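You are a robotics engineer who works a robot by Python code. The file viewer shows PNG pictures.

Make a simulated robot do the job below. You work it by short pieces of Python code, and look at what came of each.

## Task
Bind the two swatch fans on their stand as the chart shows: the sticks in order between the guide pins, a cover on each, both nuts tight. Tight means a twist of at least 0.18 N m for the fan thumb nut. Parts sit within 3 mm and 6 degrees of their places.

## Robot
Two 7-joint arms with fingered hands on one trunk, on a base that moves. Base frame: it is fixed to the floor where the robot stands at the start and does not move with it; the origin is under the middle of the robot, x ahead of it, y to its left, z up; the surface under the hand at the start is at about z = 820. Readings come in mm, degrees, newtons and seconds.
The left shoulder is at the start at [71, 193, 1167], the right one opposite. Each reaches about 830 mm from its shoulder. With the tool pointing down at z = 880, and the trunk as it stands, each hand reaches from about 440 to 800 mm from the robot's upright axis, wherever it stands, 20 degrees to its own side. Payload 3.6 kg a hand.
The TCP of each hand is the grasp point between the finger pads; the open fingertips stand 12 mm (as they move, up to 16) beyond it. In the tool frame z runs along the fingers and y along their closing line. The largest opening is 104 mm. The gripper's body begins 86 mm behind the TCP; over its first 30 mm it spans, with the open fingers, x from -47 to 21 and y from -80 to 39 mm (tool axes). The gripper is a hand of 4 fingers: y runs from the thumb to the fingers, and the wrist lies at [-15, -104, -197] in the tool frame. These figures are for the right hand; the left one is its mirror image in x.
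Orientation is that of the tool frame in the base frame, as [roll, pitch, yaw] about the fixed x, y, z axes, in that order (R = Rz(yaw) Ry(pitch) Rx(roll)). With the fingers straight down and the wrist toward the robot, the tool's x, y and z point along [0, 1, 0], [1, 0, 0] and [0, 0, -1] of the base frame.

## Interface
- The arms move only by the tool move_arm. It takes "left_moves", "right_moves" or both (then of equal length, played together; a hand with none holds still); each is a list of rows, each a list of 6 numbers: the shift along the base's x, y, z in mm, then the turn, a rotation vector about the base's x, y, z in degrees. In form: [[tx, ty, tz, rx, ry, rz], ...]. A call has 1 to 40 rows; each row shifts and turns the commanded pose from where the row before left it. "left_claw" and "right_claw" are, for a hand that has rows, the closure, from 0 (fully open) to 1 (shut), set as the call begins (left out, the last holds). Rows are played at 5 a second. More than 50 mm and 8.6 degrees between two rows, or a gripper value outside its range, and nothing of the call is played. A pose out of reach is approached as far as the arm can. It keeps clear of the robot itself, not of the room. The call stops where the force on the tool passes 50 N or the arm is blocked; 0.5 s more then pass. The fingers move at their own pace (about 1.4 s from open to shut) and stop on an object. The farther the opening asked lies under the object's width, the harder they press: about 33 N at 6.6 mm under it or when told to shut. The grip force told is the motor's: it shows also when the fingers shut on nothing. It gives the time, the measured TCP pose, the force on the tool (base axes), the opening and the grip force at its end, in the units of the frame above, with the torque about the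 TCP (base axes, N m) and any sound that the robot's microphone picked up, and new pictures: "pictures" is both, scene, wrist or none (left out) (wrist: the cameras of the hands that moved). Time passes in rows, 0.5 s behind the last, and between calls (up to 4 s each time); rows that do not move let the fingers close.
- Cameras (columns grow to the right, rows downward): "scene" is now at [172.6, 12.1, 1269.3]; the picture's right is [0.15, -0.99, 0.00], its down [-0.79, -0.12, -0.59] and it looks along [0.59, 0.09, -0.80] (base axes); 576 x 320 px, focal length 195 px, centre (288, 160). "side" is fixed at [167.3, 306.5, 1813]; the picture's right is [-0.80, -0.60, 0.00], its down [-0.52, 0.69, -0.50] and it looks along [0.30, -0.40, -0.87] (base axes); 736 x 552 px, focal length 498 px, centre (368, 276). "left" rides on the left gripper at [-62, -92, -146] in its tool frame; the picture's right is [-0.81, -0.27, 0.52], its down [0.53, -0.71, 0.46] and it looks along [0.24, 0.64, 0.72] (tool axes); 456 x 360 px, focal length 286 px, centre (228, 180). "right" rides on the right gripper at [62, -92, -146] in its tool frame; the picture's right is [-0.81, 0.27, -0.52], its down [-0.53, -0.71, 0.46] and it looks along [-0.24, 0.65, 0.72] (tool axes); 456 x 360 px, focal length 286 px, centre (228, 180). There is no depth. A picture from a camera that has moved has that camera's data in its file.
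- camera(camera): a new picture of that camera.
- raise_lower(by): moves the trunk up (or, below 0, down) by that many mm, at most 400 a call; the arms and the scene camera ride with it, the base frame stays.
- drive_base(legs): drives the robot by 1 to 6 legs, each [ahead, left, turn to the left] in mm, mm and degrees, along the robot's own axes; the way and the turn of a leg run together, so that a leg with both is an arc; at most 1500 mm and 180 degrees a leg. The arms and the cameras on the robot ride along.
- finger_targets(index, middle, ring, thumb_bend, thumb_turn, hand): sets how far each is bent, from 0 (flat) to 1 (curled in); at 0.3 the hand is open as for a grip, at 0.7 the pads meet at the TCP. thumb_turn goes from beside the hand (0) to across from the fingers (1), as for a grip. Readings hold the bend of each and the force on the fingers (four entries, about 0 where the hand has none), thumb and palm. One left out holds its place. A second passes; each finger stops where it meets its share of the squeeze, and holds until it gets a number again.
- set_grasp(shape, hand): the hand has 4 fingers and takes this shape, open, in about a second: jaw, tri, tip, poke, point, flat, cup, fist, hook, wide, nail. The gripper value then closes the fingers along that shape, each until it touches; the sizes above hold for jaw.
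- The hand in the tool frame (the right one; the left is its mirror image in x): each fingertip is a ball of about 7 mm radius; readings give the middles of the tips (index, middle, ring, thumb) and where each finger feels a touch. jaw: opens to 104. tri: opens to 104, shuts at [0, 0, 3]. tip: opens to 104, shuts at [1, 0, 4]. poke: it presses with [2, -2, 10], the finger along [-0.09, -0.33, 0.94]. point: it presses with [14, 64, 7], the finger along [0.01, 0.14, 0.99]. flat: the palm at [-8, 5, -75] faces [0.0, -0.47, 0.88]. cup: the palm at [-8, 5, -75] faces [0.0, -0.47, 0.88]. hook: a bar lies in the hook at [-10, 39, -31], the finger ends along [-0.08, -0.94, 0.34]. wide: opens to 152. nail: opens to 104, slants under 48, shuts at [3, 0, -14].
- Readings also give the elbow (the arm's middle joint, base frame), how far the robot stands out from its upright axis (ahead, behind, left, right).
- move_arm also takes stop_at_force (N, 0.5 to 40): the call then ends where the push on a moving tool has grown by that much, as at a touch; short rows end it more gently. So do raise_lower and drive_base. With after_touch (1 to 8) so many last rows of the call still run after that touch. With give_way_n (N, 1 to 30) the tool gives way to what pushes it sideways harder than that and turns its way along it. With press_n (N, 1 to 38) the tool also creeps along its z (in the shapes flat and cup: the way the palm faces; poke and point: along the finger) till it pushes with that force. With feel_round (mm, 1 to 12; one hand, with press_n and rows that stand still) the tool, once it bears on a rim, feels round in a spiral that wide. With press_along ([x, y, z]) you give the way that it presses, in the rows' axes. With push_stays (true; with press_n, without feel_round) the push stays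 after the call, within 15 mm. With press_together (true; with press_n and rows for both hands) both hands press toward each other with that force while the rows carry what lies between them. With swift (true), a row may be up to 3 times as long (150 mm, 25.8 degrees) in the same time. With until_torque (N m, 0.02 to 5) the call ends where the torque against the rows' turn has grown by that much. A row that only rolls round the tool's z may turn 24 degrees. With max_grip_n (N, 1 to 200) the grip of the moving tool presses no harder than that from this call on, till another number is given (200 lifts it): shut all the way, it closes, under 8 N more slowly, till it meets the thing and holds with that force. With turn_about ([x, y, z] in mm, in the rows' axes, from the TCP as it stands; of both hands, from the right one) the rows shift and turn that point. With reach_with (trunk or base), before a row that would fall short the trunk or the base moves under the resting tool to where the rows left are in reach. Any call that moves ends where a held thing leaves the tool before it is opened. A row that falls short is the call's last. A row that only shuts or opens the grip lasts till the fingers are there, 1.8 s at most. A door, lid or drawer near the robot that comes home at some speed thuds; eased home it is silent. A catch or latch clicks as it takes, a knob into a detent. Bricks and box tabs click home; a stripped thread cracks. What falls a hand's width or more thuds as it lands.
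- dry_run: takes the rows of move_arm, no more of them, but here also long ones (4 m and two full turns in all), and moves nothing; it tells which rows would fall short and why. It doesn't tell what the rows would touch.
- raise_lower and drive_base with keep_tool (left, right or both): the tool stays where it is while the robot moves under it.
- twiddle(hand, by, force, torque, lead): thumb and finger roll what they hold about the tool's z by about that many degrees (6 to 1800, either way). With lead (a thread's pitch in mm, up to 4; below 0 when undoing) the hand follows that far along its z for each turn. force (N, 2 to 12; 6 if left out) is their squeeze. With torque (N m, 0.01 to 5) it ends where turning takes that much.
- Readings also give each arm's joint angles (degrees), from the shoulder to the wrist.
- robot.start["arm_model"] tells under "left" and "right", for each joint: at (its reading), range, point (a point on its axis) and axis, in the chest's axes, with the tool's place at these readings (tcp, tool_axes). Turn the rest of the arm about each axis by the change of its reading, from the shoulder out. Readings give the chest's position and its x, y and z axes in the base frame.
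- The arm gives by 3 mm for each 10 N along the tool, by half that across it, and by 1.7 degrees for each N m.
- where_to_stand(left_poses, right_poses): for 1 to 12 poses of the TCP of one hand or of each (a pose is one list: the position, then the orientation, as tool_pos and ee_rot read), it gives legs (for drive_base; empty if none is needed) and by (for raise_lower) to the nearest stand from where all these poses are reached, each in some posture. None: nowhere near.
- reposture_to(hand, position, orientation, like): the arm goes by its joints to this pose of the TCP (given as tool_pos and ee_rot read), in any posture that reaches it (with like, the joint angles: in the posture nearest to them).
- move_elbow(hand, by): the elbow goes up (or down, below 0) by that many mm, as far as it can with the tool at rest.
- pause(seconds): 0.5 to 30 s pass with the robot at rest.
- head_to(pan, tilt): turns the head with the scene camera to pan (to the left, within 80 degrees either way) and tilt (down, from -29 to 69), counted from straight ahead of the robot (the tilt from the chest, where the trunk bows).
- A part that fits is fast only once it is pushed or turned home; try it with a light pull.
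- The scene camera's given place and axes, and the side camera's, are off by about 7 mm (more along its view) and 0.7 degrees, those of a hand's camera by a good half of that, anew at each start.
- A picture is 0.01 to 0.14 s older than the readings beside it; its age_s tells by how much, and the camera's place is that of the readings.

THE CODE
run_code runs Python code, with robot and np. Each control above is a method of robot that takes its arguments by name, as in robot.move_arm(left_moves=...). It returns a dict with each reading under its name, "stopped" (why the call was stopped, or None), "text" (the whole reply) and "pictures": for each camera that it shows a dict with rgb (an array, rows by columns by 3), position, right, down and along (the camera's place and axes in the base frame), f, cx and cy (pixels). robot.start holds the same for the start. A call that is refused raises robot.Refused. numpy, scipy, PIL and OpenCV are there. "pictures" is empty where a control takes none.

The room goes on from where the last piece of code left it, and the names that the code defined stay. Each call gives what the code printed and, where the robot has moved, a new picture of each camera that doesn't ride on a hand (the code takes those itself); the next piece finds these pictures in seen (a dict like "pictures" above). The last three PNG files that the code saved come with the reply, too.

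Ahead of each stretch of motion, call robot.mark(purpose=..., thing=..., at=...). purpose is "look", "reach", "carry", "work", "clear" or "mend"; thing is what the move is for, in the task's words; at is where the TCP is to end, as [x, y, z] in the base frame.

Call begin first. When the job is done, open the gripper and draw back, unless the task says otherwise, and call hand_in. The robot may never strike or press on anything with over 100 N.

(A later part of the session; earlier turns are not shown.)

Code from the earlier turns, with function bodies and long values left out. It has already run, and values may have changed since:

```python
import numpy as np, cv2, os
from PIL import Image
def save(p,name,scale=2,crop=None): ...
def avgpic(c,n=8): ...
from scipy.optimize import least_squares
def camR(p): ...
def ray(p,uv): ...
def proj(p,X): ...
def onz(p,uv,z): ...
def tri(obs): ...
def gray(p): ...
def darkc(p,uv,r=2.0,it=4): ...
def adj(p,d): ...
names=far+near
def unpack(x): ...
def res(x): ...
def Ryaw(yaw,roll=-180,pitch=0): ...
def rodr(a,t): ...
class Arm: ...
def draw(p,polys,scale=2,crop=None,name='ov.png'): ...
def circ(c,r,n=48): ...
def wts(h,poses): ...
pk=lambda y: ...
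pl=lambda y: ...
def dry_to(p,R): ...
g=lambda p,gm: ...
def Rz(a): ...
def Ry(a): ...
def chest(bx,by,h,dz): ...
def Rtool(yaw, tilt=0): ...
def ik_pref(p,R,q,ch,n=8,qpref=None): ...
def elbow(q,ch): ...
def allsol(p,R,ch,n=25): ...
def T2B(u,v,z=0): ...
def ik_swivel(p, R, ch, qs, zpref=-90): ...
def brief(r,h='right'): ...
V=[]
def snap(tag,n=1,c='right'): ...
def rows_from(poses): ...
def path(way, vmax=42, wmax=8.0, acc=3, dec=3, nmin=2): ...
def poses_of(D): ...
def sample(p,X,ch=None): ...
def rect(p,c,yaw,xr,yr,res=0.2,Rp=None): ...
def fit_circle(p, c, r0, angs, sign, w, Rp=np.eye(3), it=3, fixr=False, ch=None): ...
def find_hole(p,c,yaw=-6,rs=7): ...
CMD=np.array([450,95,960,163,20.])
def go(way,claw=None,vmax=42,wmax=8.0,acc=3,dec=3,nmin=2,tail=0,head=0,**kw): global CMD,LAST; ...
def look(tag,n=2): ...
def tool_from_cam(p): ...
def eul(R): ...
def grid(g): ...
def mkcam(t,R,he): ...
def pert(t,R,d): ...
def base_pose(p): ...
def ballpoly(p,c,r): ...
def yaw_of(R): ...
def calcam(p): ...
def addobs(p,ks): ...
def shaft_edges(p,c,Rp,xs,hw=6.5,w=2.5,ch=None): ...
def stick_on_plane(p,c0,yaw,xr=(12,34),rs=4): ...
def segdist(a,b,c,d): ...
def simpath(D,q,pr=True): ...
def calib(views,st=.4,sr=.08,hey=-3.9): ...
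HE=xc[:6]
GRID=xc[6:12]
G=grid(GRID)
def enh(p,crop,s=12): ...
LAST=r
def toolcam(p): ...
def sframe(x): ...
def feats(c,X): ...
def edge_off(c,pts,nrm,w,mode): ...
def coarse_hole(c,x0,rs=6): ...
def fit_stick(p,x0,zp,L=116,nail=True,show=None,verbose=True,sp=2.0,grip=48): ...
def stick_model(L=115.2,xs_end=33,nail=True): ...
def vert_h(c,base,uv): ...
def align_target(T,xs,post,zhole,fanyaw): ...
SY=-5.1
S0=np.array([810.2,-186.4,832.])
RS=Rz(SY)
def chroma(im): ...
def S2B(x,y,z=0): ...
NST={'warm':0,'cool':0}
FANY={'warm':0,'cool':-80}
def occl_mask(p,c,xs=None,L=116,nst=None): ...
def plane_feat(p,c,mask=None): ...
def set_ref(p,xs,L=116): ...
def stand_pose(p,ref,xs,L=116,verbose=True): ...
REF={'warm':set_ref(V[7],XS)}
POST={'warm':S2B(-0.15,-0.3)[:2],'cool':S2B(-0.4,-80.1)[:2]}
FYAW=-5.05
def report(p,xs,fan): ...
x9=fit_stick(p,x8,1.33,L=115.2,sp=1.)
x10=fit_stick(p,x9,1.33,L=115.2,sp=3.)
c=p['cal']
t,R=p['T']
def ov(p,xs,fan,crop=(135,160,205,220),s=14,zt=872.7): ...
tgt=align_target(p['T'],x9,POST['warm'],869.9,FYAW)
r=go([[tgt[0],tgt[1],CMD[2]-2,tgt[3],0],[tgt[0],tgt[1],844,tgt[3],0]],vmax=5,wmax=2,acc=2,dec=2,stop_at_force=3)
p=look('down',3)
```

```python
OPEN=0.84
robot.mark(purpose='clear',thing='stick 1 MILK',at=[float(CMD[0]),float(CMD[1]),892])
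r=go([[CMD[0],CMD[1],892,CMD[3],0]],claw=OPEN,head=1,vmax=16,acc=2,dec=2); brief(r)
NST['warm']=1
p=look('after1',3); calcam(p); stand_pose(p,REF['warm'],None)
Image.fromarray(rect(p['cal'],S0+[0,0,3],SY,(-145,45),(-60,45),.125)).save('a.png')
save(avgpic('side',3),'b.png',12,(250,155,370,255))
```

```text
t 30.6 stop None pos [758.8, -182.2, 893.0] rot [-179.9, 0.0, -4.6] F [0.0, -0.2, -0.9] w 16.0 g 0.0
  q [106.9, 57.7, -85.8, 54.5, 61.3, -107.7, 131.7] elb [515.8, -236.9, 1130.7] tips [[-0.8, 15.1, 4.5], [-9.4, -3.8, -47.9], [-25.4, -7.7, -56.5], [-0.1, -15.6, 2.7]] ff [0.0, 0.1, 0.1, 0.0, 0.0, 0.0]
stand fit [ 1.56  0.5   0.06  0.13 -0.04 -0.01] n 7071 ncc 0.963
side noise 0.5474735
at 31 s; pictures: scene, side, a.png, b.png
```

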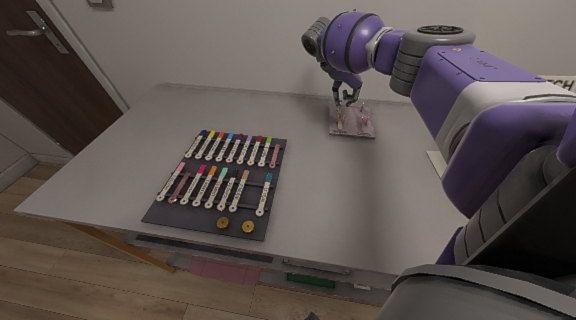

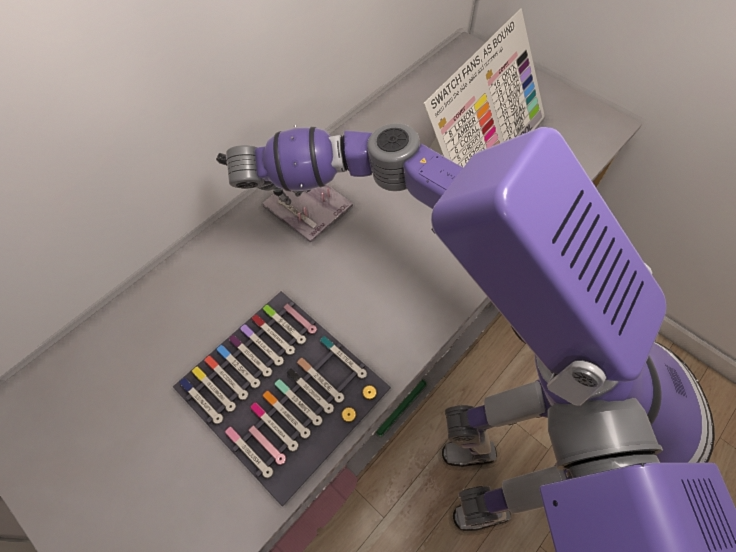

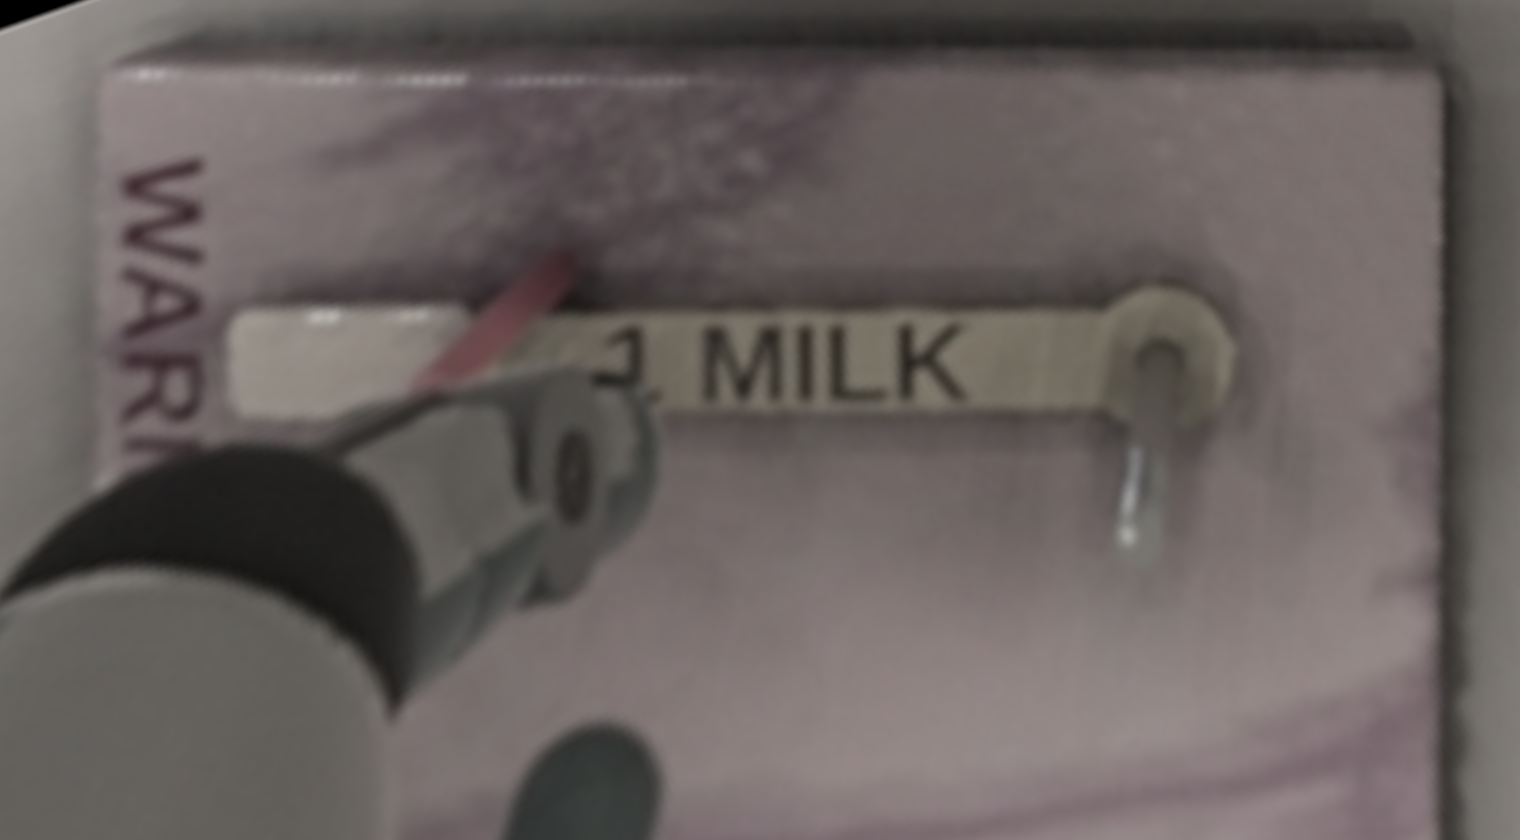

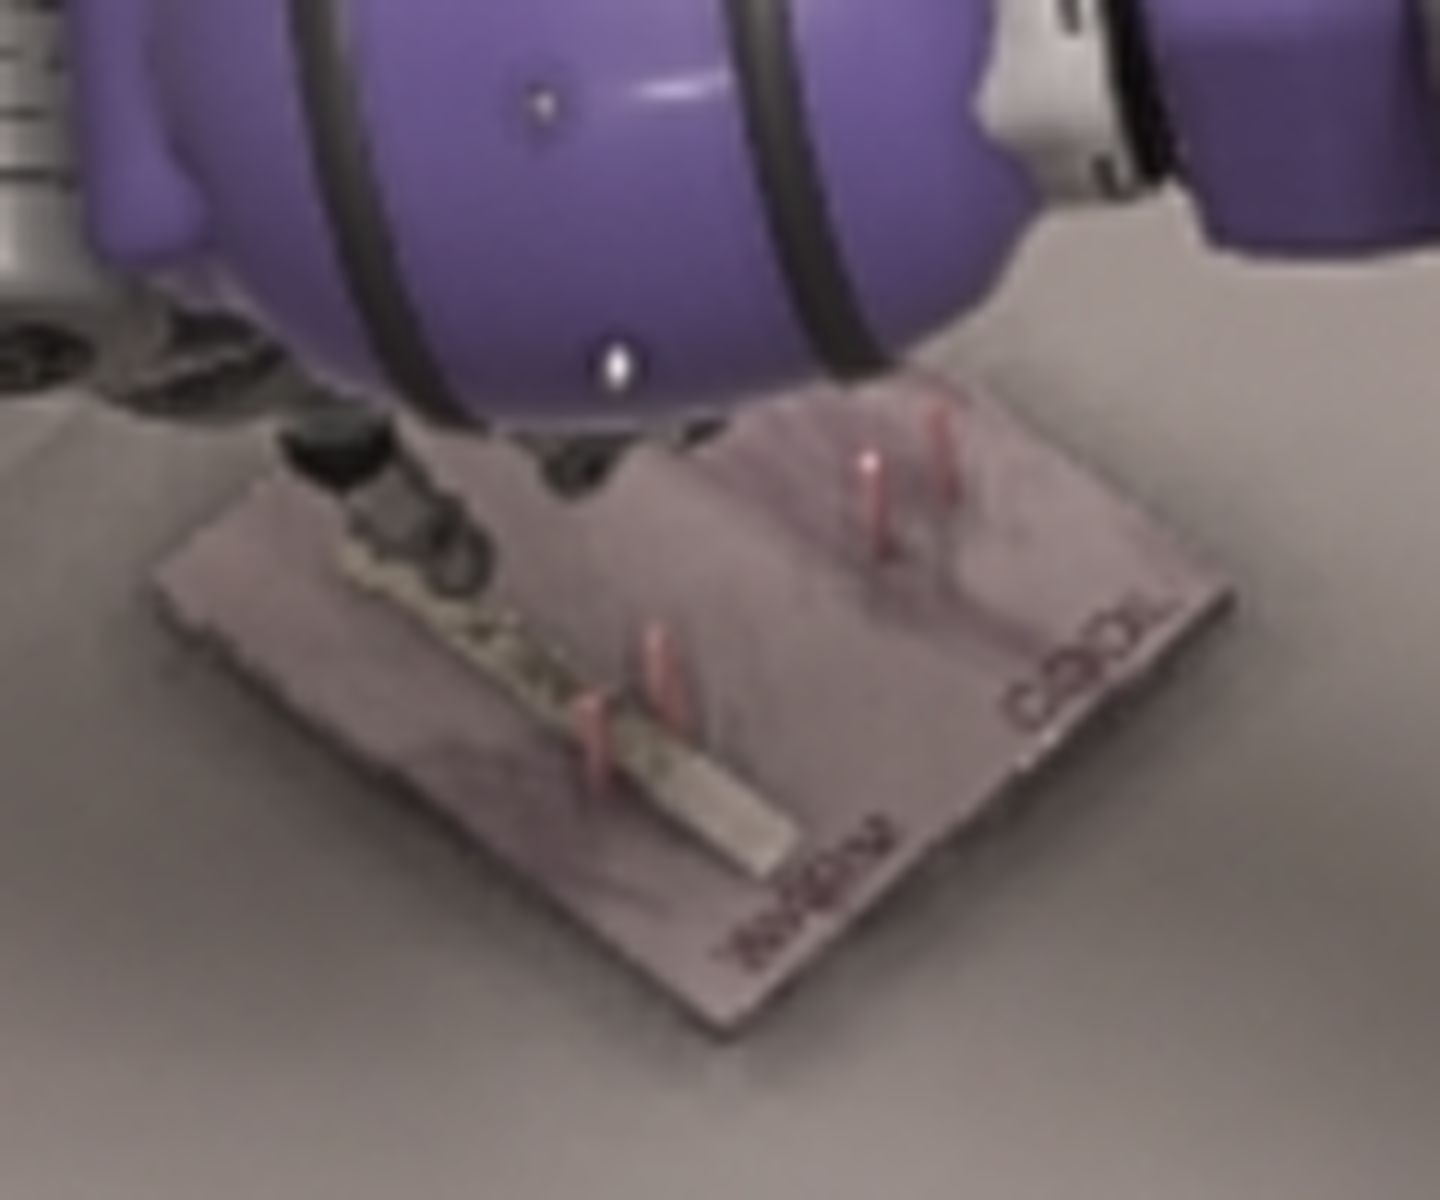

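```python
LABEL={'milk':'stick 1 MILK','nude':'stick 2 NUDE','blush':'stick 3 BLUSH','fuchsia':'stick 4 FUCHSIA','cherry':'stick 5 CHERRY','coral':'stick 6 CORAL','amber':'stick 7 AMBER','lemon':'stick 8 LEMON','lime':'stick 9 LIME','mint':'stick 10 MINT','teal':'stick 11 TEAL','sky':'stick 12 SKY','navy':'stick 13 NAVY','lilac':'stick 14 LILAC','plum':'stick 15 PLUM','onyx':'stick 16 ONYX','cover1':'cover','cover2':'cover'}
ONMAT=set(names)-{'milk'}
EST={k:(G[k].copy(),GRID[3]) for k in names}
co,yw,ro,wd,ci=stick_on_plane(V[4]['cal'],G['nude'],GRID[3]); EST['nude']=(co,yw+.55); MOVED={'nude'}
ZT=GRID[2]; PINCH=np.array([0.7,-0.5,1.35])   # top face of the stick at the pinch, tool frame
OPEN=0.825
gripd=lambda k:40 if k.startswith('cover') else 48
slen=lambda k:85 if k.startswith('cover') else 115.2
fl=lambda v:[float(x) for x in v]
def grip_pose(k):
    c,yw=EST[k]; gp=c+Rz(yw)@[gripd(k),0,0]; return gp-Rtool(180+yw)@PINCH,180+yw
def swing(a,b,z_a,z_b,zmid=902):
    a=np.array(a,float); b=np.array(b,float); W=[]
    for f,fy,z in [(.12,.09,z_a),(.52,.47,zmid),(.88,.87,z_b)]:
        W.append([*(a[:2]+(b[:2]-a[:2])*f),z,a[3]+(b[3]-a[3])*fy,0])
    return W
def check(way,**kw):
    D=path([list(CMD)]+[list(w) for w in way],**kw); tx=robot.dry_run(right_moves=rows_from(poses_of(D)))['text'].split('\n')[0]
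    o=simpath(D,LAST['right_joint angles'],False); cl=min(x[1] for x in o)
    if 'every row' not in tx or cl<110: raise RuntimeError((tx,cl))
def mat_pose(p,skip=()):
    c=calcam(p); t0,R0=p['T']; m=occl_mask(p,c); obs={}
    for k in ONMAT-MOVED-set(skip):
        uv=np.atleast_2d(proj(c,circ(G[k],11,12)))
        if (G[k]-c['position'])@camR(c)[:,2]<60 or np.linalg.norm(G[k]-c['position'])>300 or uv.min()<2 or uv[:,0].max()>453 or uv[:,1].max()>357: continue
        if m[uv[:,1].astype(int),uv[:,0].astype(int)].any(): continue
        co,ro,eo,ci,ri,ei=find_hole(c,G[k],rs=4)
        if abs(ro-9.4)<.5 and eo<.2: obs[k]=proj(c,co)
    def res(d):
        cc=mkcam(*pert(t0,R0,d),HE); return np.r_[np.concatenate([(proj(cc,G[k])-uv)/.2 for k,uv in obs.items()]) if obs else [],d[:3]/.6,d[3:]/.08]
    s=least_squares(res,np.zeros(6),loss='soft_l1'); p['T']=pert(t0,R0,s.x); p['cal']=dict(p,**mkcam(*p['T'],HE))
    bad={k:(onz(p['cal'],uv,ZT)-G[k])[:2].round(1).tolist() for k,uv in obs.items() if np.linalg.norm(onz(p['cal'],uv,ZT)-G[k])>.6}
    print('mat fit',s.x,'n',len(obs),'off:',bad); return bad
def measure(p,k):
    c=p['cal']; co,ro,eo,ci,ri,ei=find_hole(c,EST[k][0],EST[k][1],rs=4); yw=EST[k][1]; xs=np.arange(14,gripd(k)-12,1.)
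    e=shaft_edges(c,co,Rz(yw),xs); dy=np.degrees(np.median((e[0]-6.15)/xs))
    print(k,'hole off',(co-EST[k][0])[:2],'r %.2f e %.2f dyaw %.2f'%(ro,eo,dy))
    assert abs(ro-9.3)<.6 and np.linalg.norm(ci-co)<.8
    return co,yw+(dy if abs(dy)>1.0 or k in MOVED else 0)
def reach(k):
    t,yw=grip_pose(k); hv=[t[0],t[1],t[2]+22,yw,0]
    way=swing(CMD,hv,899,885)+[hv]; check(way)
    robot.mark(purpose='reach',thing=LABEL[k],at=fl(t))
    r=go(way,claw=OPEN); brief(r)
    p=look('hover_'+k,2); mat_pose(p,[k]); EST[k]=measure(p,k); return p
p=reach('nude'); save(p,'r.png',3); print(p['T'][0],CMD)
```

```text
t 36.0 stop None pos [436.1, 111.1, 864.3] rot [-179.9, 0.1, 173.3] F [0.0, 0.3, 0.7] w 18.3 g 0.1
  q [109.4, 63.0, -102.4, 128.3, 51.2, -45.4, 38.6] elb [510.9, -265.6, 1135.7] tips [[-0.4, 16.2, 3.6], [-9.4, -4.7, -47.4], [-25.4, -7.7, -56.5], [-1.5, -16.9, 3.4]] ff [0.0, 0.0, 0.1, 0.0, 0.0, 0.0]
mat fit [ 0.68  0.18 -0.65 -0.02 -0.03 -0.48] n 6 off: {}
nude hole off [-0.22  0.05] r 9.29 e 0.05 dyaw 0.39
[436.8  110.94 863.73] [436.73 111.2  863.3  173.04   0.  ]
at 36 s; pictures: scene, side, r.png
```

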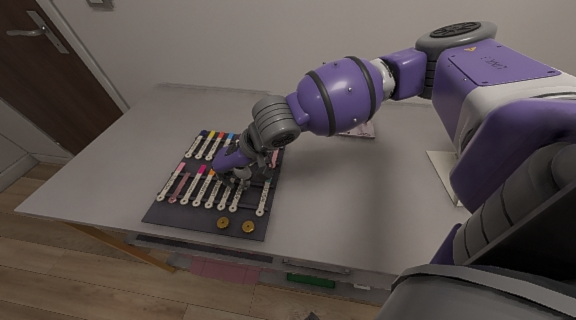

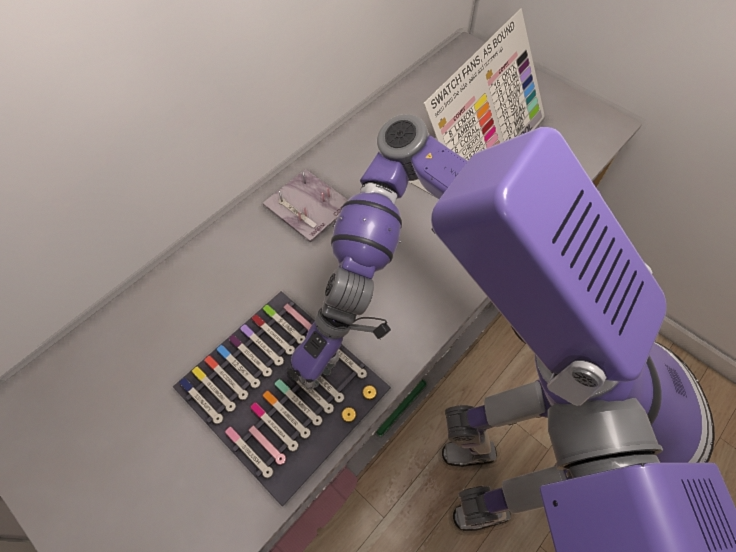

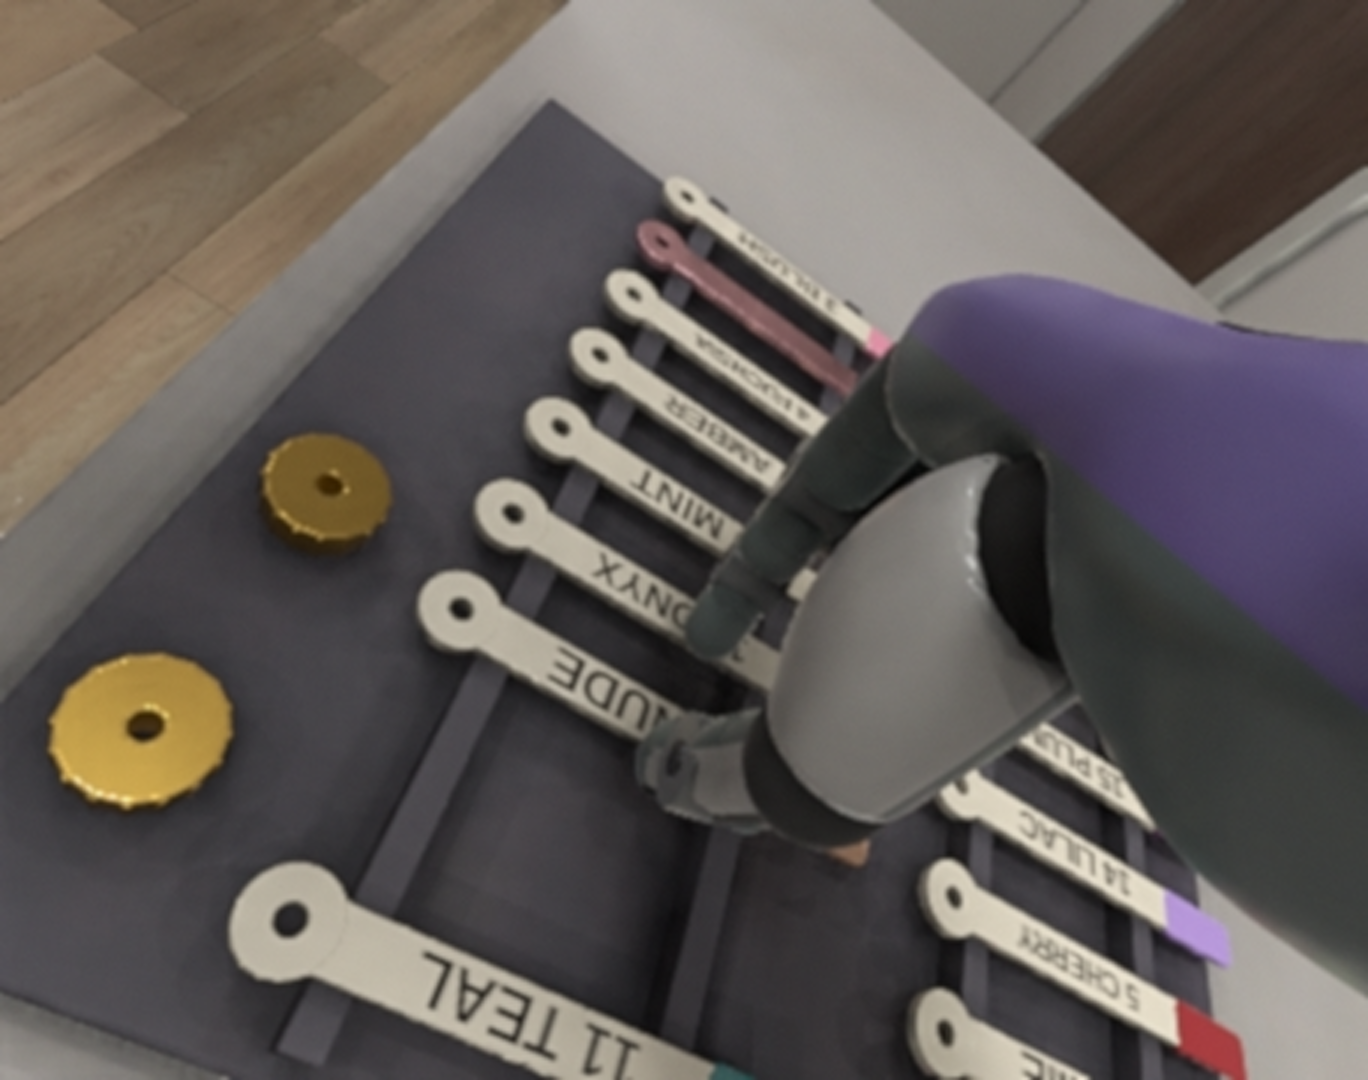

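```python
p2=look('hover_nude2',2); mat_pose(p2,['nude']); print(measure(p2,'nude'),p2['T'][0],eul(p2['T'][1]),eul(p['T'][1]))
print(p['position'],p2['position'],eul(tool_from_cam(p)[1]),eul(tool_from_cam(p2)[1]),p['age_s'],p2['age_s'])
a=p['f32'].mean(2);b=p2['f32'].mean(2); print(cv2.phaseCorrelate(a[100:330,:200].astype(np.float64),b[100:330,:200].astype(np.float64)))
```

```text
mat fit [ 0.68  0.18 -0.65 -0.02 -0.03 -0.48] n 6 off: {}
nude hole off [-0.01  0.01] r 9.29 e 0.06 dyaw -0.02
(array([388.1 , 116.66, 839.95]), np.float64(-6.593246704759019)) [436.8  110.94 863.73] [-179.9     0.09  172.81] [-179.9     0.09  172.81]
[ 362.7   25.5 1010.6] [ 362.7   25.5 1010.6] [-179.94    0.01  173.27] [-179.94    0.01  173.27] 0.117 0.117
((0.00789035765802737, -0.008427131954704237), 1.007937053602865)
at 36 s; pictures: none, as the robot has not moved
```

```python
r=robot.pause(seconds=0.5); LAST=r; brief(r)
p3=look('hover_nude3',2); mat_pose(p3,['nude']); EST['nude']=measure(p3,'nude'); print(p3['T'][0],eul(p3['T'][1]))
b=p3['f32'].mean(2); print(cv2.phaseCorrelate(a[100:330,:200].astype(np.float64),b[100:330,:200].astype(np.float64)))
```

```text
t 36.5 stop None pos [436.2, 111.0, 864.6] rot [180.0, 0.1, 173.2] F [-0.2, -0.4, 0.5] w 18.3 g 0.0
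  q [109.4, 63.1, -102.4, 128.3, 51.2, -45.3, 38.6] elb [510.9, -265.6, 1135.7] tips [[-0.4, 16.2, 3.6], [-9.4, -4.7, -47.4], [-25.4, -7.7, -56.5], [-1.5, -16.9, 3.4]] ff [0.0, 0.0, 0.0, 0.1, 0.0, 0.0]
mat fit [-0.06  0.14 -0.68 -0.06 -0.05  0.06] n 6 off: {}
nude hole off [-0.03  0.  ] r 9.30 e 0.06 dyaw -0.05
[436.16 110.8  863.99] [-179.95    0.09  173.26]
((0.8333570363928118, -0.356425551866451), 0.9594605328855846)
at 36 s; pictures: scene, side
```

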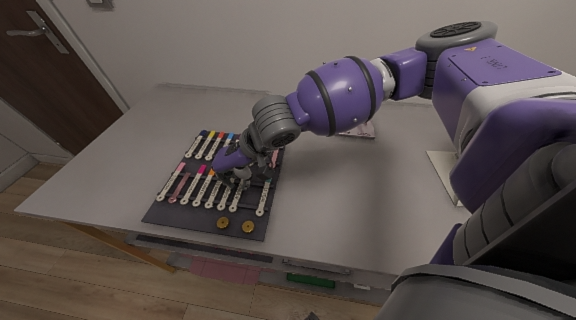

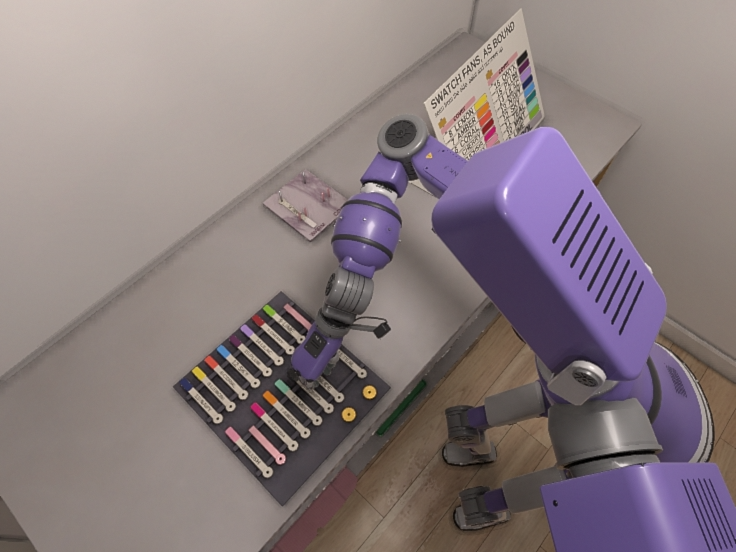

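```python
def pick(k,p):
    global LAST,XH,ZP
    t,R=p['T']; tt,yw=grip_pose(k); tgt=CMD+np.r_[tt-t,((yw-yaw_of(R))+180)%360-180,0]; print('corr',(tgt-CMD))
    assert np.abs((tgt-CMD)[:2]).max()<4
    r=go([[tgt[0],tgt[1],tgt[2]+13,tgt[3],0],tgt],vmax=6,acc=2,dec=2,stop_at_force=3)
    if r['stopped']: raise RuntimeError(r['text'])
    r=robot.move_arm(right_moves=[[0]*6],right_claw=1.0,max_grip_n=10); LAST=r
    print('grip w',r['right_width'],'ff',r['right_finger forces'],'touch',r.get('right_touch'),'F',r.get('right_mean force'))
    ONMAT.discard(k)
    q=look('grip_'+k,2); mat_pose(q); t,R=q['T']; ZP=t[2]-ZT
    XH=fit_stick(q,[gripd(k)+.7,-1,ZP,0,0,0],ZP,L=slen(k),nail=not k.startswith('cover'),sp=.01,grip=gripd(k),show='a.png')
    assert 7.5<r['right_width']<11.5 and r['right_finger forces'][0]>5
    return q
q=pick('nude',p3)
```

```text
corr [  0.34   0.73 -22.69   0.11   0.  ]
grip w 10.2 ff [8.3, 0.1, 0.0, 0.1, 8.3, 0.1] touch [[1.3, 4.5, 2.1], None, None, [0.1, -6.8, 3.3]] F [-0.08, 0.19, 0.26]
mat fit [-0.14  0.03 -0.47  0.   -0.08  0.02] n 7 off: {'onyx': [0.4, 2.5]}
stick [49.29 -2.29  0.79  1.69  0.    0.36] {'hole': (-0.03, 0.05), 'disc': (0.25, 0.04), 'far': (0.12, 0.05), 'end': (-0.46, 0.06), 'nside': (0.12, 0.19)}
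at 39 s; pictures: scene, side, a.png
```

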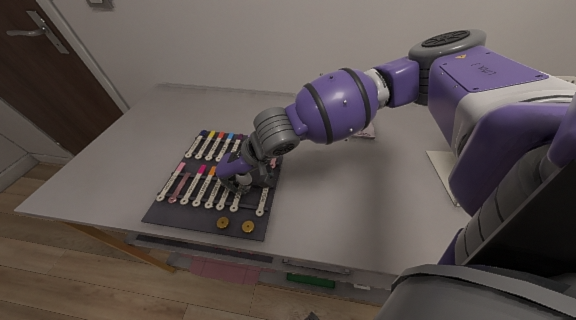

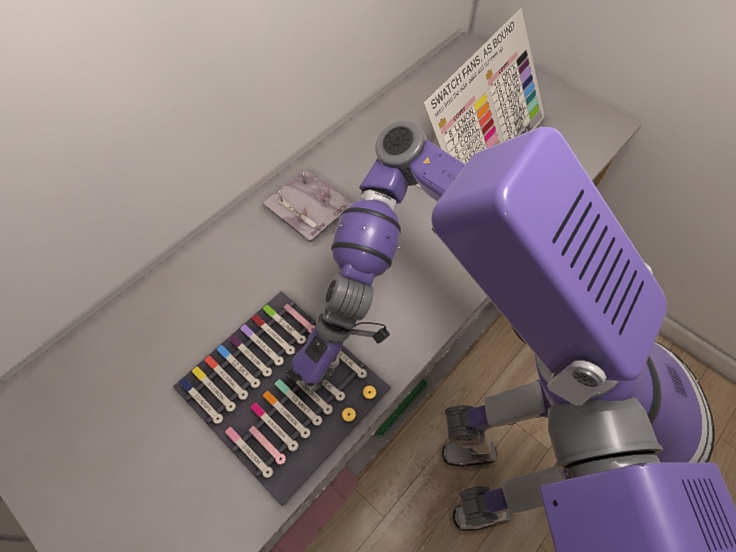

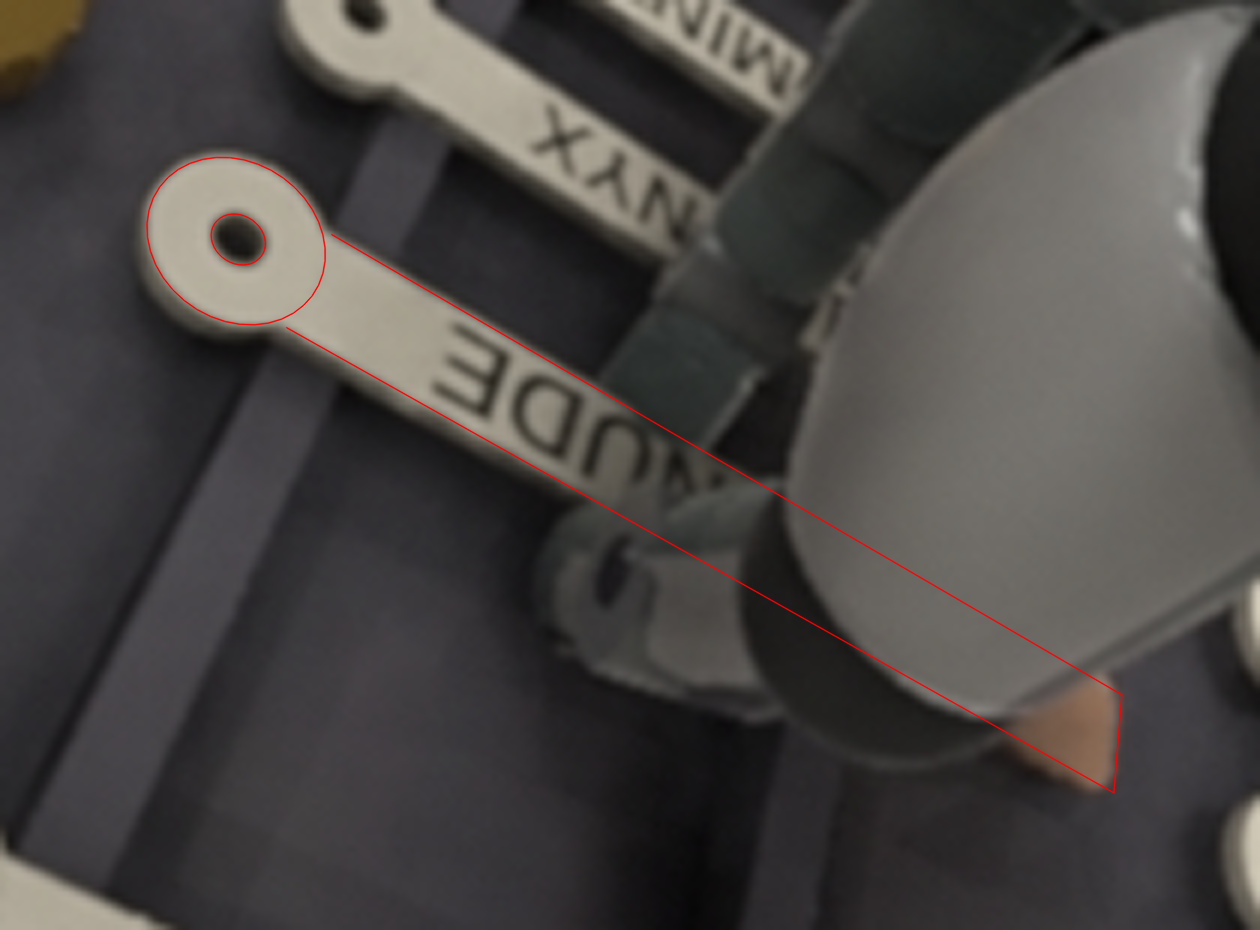

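```python
PINCH=np.array([0.7,0.2,1.6])
def note_moved(p,bad):
    for k,d in bad.items():
        EST[k]=(G[k]+np.r_[d,0],GRID[3]); MOVED.add(k)
note_moved(q,{'onyx':[0.4,2.5]})
OFF={'warm':np.zeros(4),'cool':np.zeros(4)}   # commanded minus true pose at the hover
def carry(k,fan,zh=883.):
    global XH
    h,Rs=sframe(XH); yw=FYAW-XH[3]; t=np.r_[POST[fan],zh-1.5]-Rtool(yw)@(h-1.5*Rs[:,2]); hv=np.r_[np.r_[t,yw]+OFF[fan],0]
    up=[CMD[0],CMD[1],CMD[2]+15,CMD[3],0]
    way=[up]+swing(up,hv,888,900)+[list(hv)]; check(way)
    robot.mark(purpose='carry',thing=LABEL[k],at=fl([t[0],t[1],zrel(fan)]))
    r=go(way,dec=4,tail=2); brief(r)
    if r['stopped']: raise RuntimeError(r['text'])
    return over(k,fan)
def over(k,fan):
    global XH
    p=look('over_'+k,3); calcam(p); cov=k.startswith('cover')
    XH=fit_stick(p,XH,ZP,L=slen(k),nail=not cov,sp=.3 if cov else 1.,grip=gripd(k),show='a.png')
    ncc=stand_pose(p,REF[fan],XH,slen(k)); p['err']=report(p,XH,fan); p['ncc']=ncc
    t,R=p['T']; print('cmd-true',CMD[:4]-np.r_[t,yaw_of(R)]); p['off']=CMD[:4]-np.r_[t,yaw_of(R)]
    return p
def zrel(fan): return max(844.0,832+3.0*NST[fan]+4.5+1.8)
p=carry('nude','warm'); Image.fromarray(ov(p,XH,'warm')).save('z.png')
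```

```text
t 45.0 stop None pos [760.5, -181.4, 884.1] rot [179.7, 0.1, -6.4] F [-0.6, -0.7, 0.6] w 8.7 g 10.0
  q [108.8, 56.4, -90.8, 51.9, 64.7, -106.2, 133.2] elb [515.0, -228.0, 1129.8] tips [[0.6, 10.1, 3.6], [-7.6, -2.5, -59.3], [-26.4, -4.9, -66.4], [0.1, -11.9, 2.8]] ff [8.3, 0.1, 0.0, 0.1, 8.3, 0.0]
stick [49.65 -2.58 -0.01  2.07  0.9  -0.51] {'hole': (0.05, 0.04), 'disc': (-0.04, 0.17), 'far': (-0.39, 0.19), 'end': (-0.04, 0.12), 'nside': (-0.25, 0.05)}
stand fit [ 0.33  0.17  0.68  0.13  0.02 -0.02] n 7035 ncc 0.963
hole err (stand x,y) 0.37 1.69  z mid 882.7  yaw err 0.66 pitch 0.90 roll -0.51
cmd-true [-0.08 -1.15 -0.52 -0.28]
at 45 s; pictures: scene, side, a.png, z.png
```

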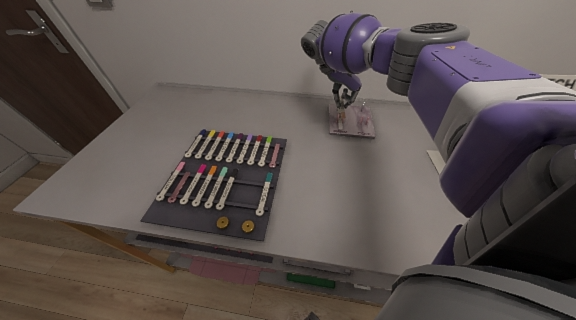

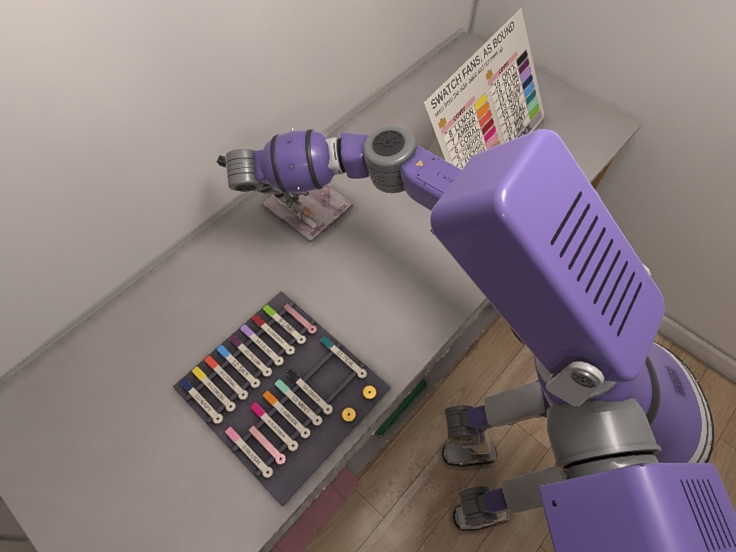

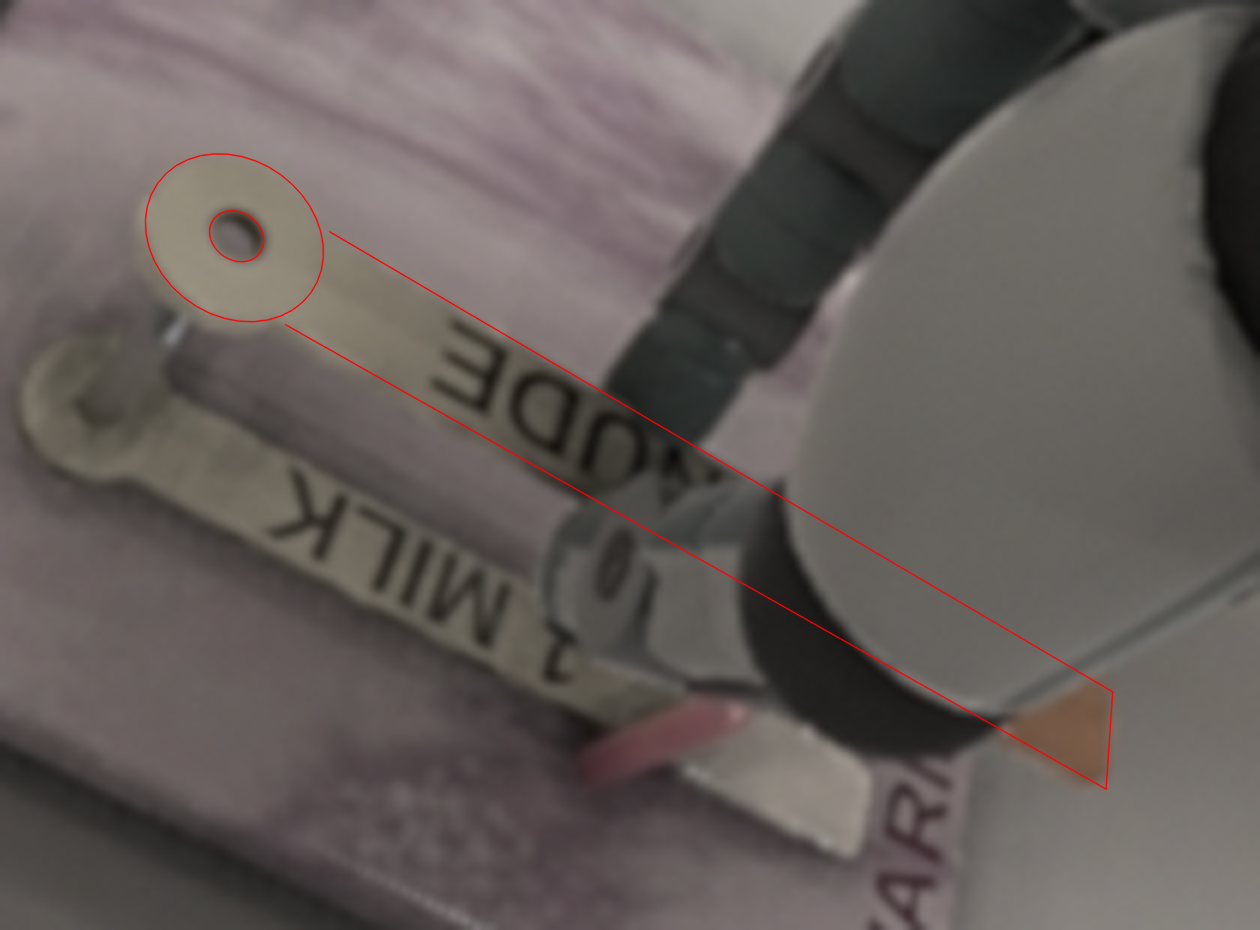

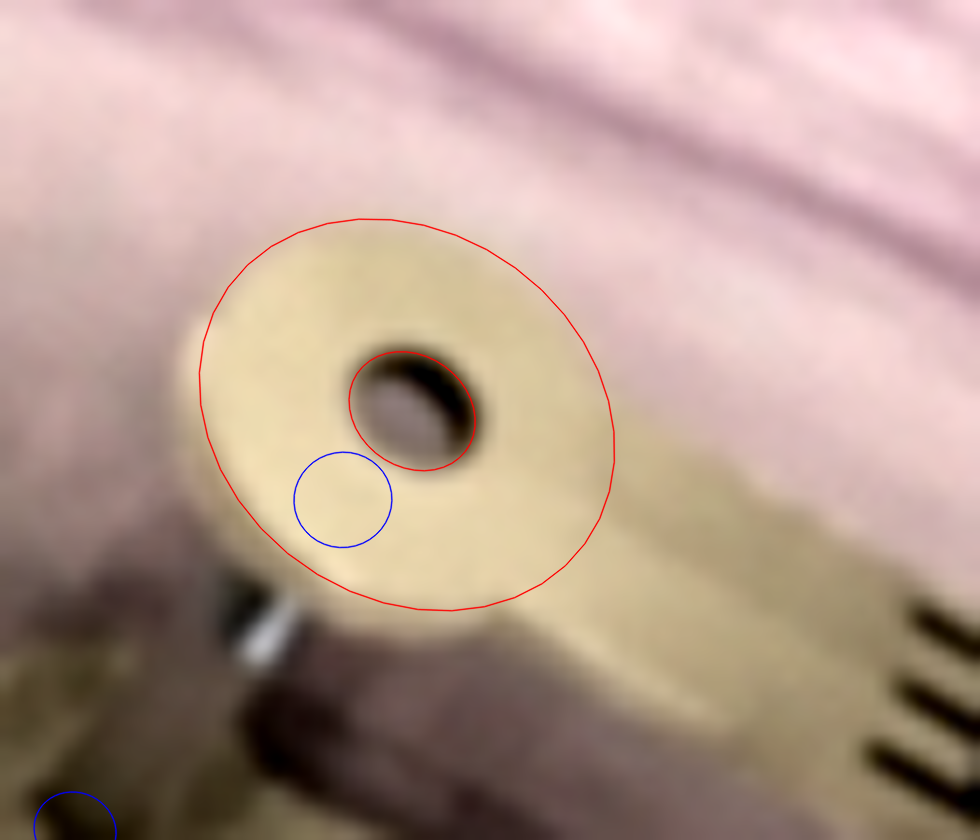

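```python
def disc_shift(p,xs):
    c=toolcam(p); h,Rs=sframe(xs); a=np.radians(np.r_[np.arange(50,66,8.),np.arange(115,200,8.)]); n=np.cos(a)[:,None]*Rs[:,0]+np.sin(a)[:,None]*Rs[:,1]
    pts=np.vstack([9.0*n,np.arange(12,24,2.)[:,None]*Rs[:,0]*1+5.9*Rs[:,1]]); N=np.vstack([n,np.tile(Rs[:,1],(6,1))]); wy=np.r_[np.ones(len(n)),1-np.arange(12,24,2.)/48]
    XX,YY=np.meshgrid(np.arange(-2.5,2.6,.25),np.arange(-3,8,.25))
    X=h+pts+XX[...,None,None]*Rs[:,0]+(YY[...,None]*wy)[...,None]*Rs[:,1]
    d=(feats(c,X+.7*N)-feats(c,X-.7*N))[...,1:]; s=np.linalg.norm(d.mean(2),axis=-1)
    i=np.unravel_index(s.argmax(),s.shape); return XX[i],YY[i],s[i]
def thread(k,fan,p):
    ex,ey,eyaw=p['err']; assert p['ncc']>.8 and abs(ex)<4 and abs(ey)<5 and abs(eyaw)<6 and abs(XH[4])<3.5
    tgt=align_target(p['T'],XH,POST[fan],869,FYAW); b0=disc_shift(p,XH)
    r=go([[tgt[0],tgt[1],CMD[2]-2.5,tgt[3],0],tgt],vmax=3.5,wmax=2,acc=1,dec=1,stop_at_force=2.5)
    q=look('on_'+k,2); b=disc_shift(q,XH); print('F',r['right_ft_force'],'disc shift',np.array(b0),np.array(b))
    calcam(q); stand_pose(q,REF[fan],XH,slen(k)); q['err']=report(q,XH,fan); q['shift']=(b[0]-b0[0],b[1]-b0[1])
    if r['stopped'] or abs(b[1]-b0[1])>1.8 or abs(b[0]-b0[0])>1.8:
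        Image.fromarray(ov(q,XH,fan)).save('z.png'); save(q,'a.png',3); raise RuntimeError('check the seat')
    return q
def lower(k,fan,q):
    d=RS@np.array([-q['shift'][0]*0,-q['shift'][1]*.8,0])   # follow the post's push sideways
    x,y=CMD[0]+d[0],CMD[1]+d[1]; z=zrel(fan)-(CMD[2]-q['T'][0][2])*-1*0
    if z<CMD[2]-1:
        r=go([[x,y,max(z,CMD[2]-2) if CMD[2]-z>4 else (z+CMD[2])/2,CMD[3],0],[x,y,z,CMD[3],0]],vmax=5,wmax=2,acc=2,dec=2,stop_at_force=3)
        print('down',r['right_tool_pos'],'F',r['right_ft_force'])
        if r['stopped']: save(look('stop',2),'a.png',3); raise RuntimeError(r['text'])
    return look('low_'+k,2)
def release(k,fan):
    robot.mark(purpose='clear',thing=LABEL[k],at=fl([CMD[0],CMD[1],892]))
    r=go([[CMD[0],CMD[1],892,CMD[3],0]],claw=OPEN,head=1,vmax=16,acc=2,dec=2); NST[fan]+=1
    p=look('after_'+k,2); calcam(p); stand_pose(p,REF[fan],None); return p
def montage(k,fan,ps,pa,name='m.png'):
    top=np.hstack([cv2.resize(x['rgb'][140:300,125:335],None,fx=1.9,fy=1.9,interpolation=cv2.INTER_CUBIC) for x in ps])
    b=rect(pa['cal'],S2B(0,FANY[fan],3*NST[fan]),SY,(-135,25),(-22,18),160/top.shape[1]); b=cv2.resize(b,(top.shape[1],b.shape[0]))
    im=np.vstack([top,b]); im=np.clip(im.astype(float)*1.35,0,255).astype(np.uint8); Image.fromarray(im).save(name)
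OFF['warm']=p['off'].copy()
q=thread('nude','warm',p); l=lower('nude','warm',q); pa=release('nude','warm'); montage('nude','warm',[p,q,l],pa)
```

```text
F [0.3, -0.2, -0.8] disc shift [-0.25 -0.25 14.9 ] [-0.25 -1.   13.25]
stand fit [ 0.33 -0.24  1.05  0.16  0.03 -0.04] n 6942 ncc 0.957
hole err (stand x,y) 0.83 -0.89  z mid 868.0  yaw err -0.08 pitch 0.90 roll -0.51
STOPPED stopped in row 3 (right hand): the force on the tool changed by as much as was asked; the commanded pose now lies on the row's line, as far along as the tool got
down [760.5, -182.9, 864.9] F [0.4, -0.2, 0.3]
Traceback (most recent call last):
  File "code45", line 35, in <module>
    q=thread('nude','warm',p); l=lower('nude','warm',q); pa=release('nude','warm'); montage('nude','warm',[p,q,l],pa)
                                 ~~~~~^^^^^^^^^^^^^^^^^
  File "code45", line 24, in lower
    if r['stopped']: save(look('stop',2),'a.png',3); raise RuntimeError(r['text'])
                                                     ^^^^^^^^^^^^^^^^^^^^^^^^^^^^^
RuntimeError: t: 47.7
left_tool_pos: [164.7, 467.6, 1017.0]
left_ee_rot: [-179.9, 0.0, 132.7]
left_ft_force: [-0.1, 0.0, -0.4]
left_wrist_torque: [0.0, 0.0, -0.03]
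left_width: 103.4
left_grasp_force: 0.0
left_shape: jaw
left_bend: [0.3, 0.3, 0.3, 0.3, 0.97]
left_finger forces: [0.1, 0.1, 0.0, 0.1, 0.0, 0.1]
left_fingertips: [[-6.2, 58.3, 2.6], [11.0, 58.2, 4.3], [28.7, 59.8, 0.8], [0.1, -59.6, 2.6]]
left_joint angles: [62.2, 64.0, -11.1, 123.4, 60.6, -92.9, 34.5]
left_elbow: [-167.7, 375.2, 1060.3]
right_tool_pos: [760.5, -182.9, 864.9]
right_ee_rot: [179.9, 0.0, -7.2]
right_ft_force: [0.4, -0.2, 0.3]
right_wrist_torque: [0.0, -0.01, -0.02]
right_width: 6.6
right_grasp_force: 9.7
right_shape: tip
right_bend: [0.72, 1.0, 1.0, 0.68, 1.0]
right_finger forces: [0.0, 0.0, 0.0, 0.1, 0.0, 0.1]
right_fingertips: [[2.3, 3.1, 2.1], [-7.6, -2.5, -59.3], [-26.4, -4.9, -66.4], [-0.2, -5.6, 1.5]]
right_joint angles: [106.3, 55.5, -90.1, 49.9, 64.9, -104.1, 133.8]
right_elbow: [513.7, -225.3, 1122.2]
right joints allow a turn about the tool's z of: [20.0, -130.0]
trunk travel left (down, up): [-398.0, 138.0]
robot x, y, heading: [25.9, -85.1, 42.7]
stands out: [615.0, 260.0, 549.0, 610.0]
chest position: [65.2, -52.1, 1173.4]
chest axes: [[0.645, 0.5977, -0.4761], [-0.6797, 0.7335, 0.0], [0.3492, 0.3236, 0.8794]]
head pan, tilt: [-39.9, 50.0]
stopped in row 3 (right hand): the force on the tool changed by as much as was asked; the commanded pose now lies on the row's line, as far along as the tool got
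at 48 s; pictures: scene, side, a.png
```

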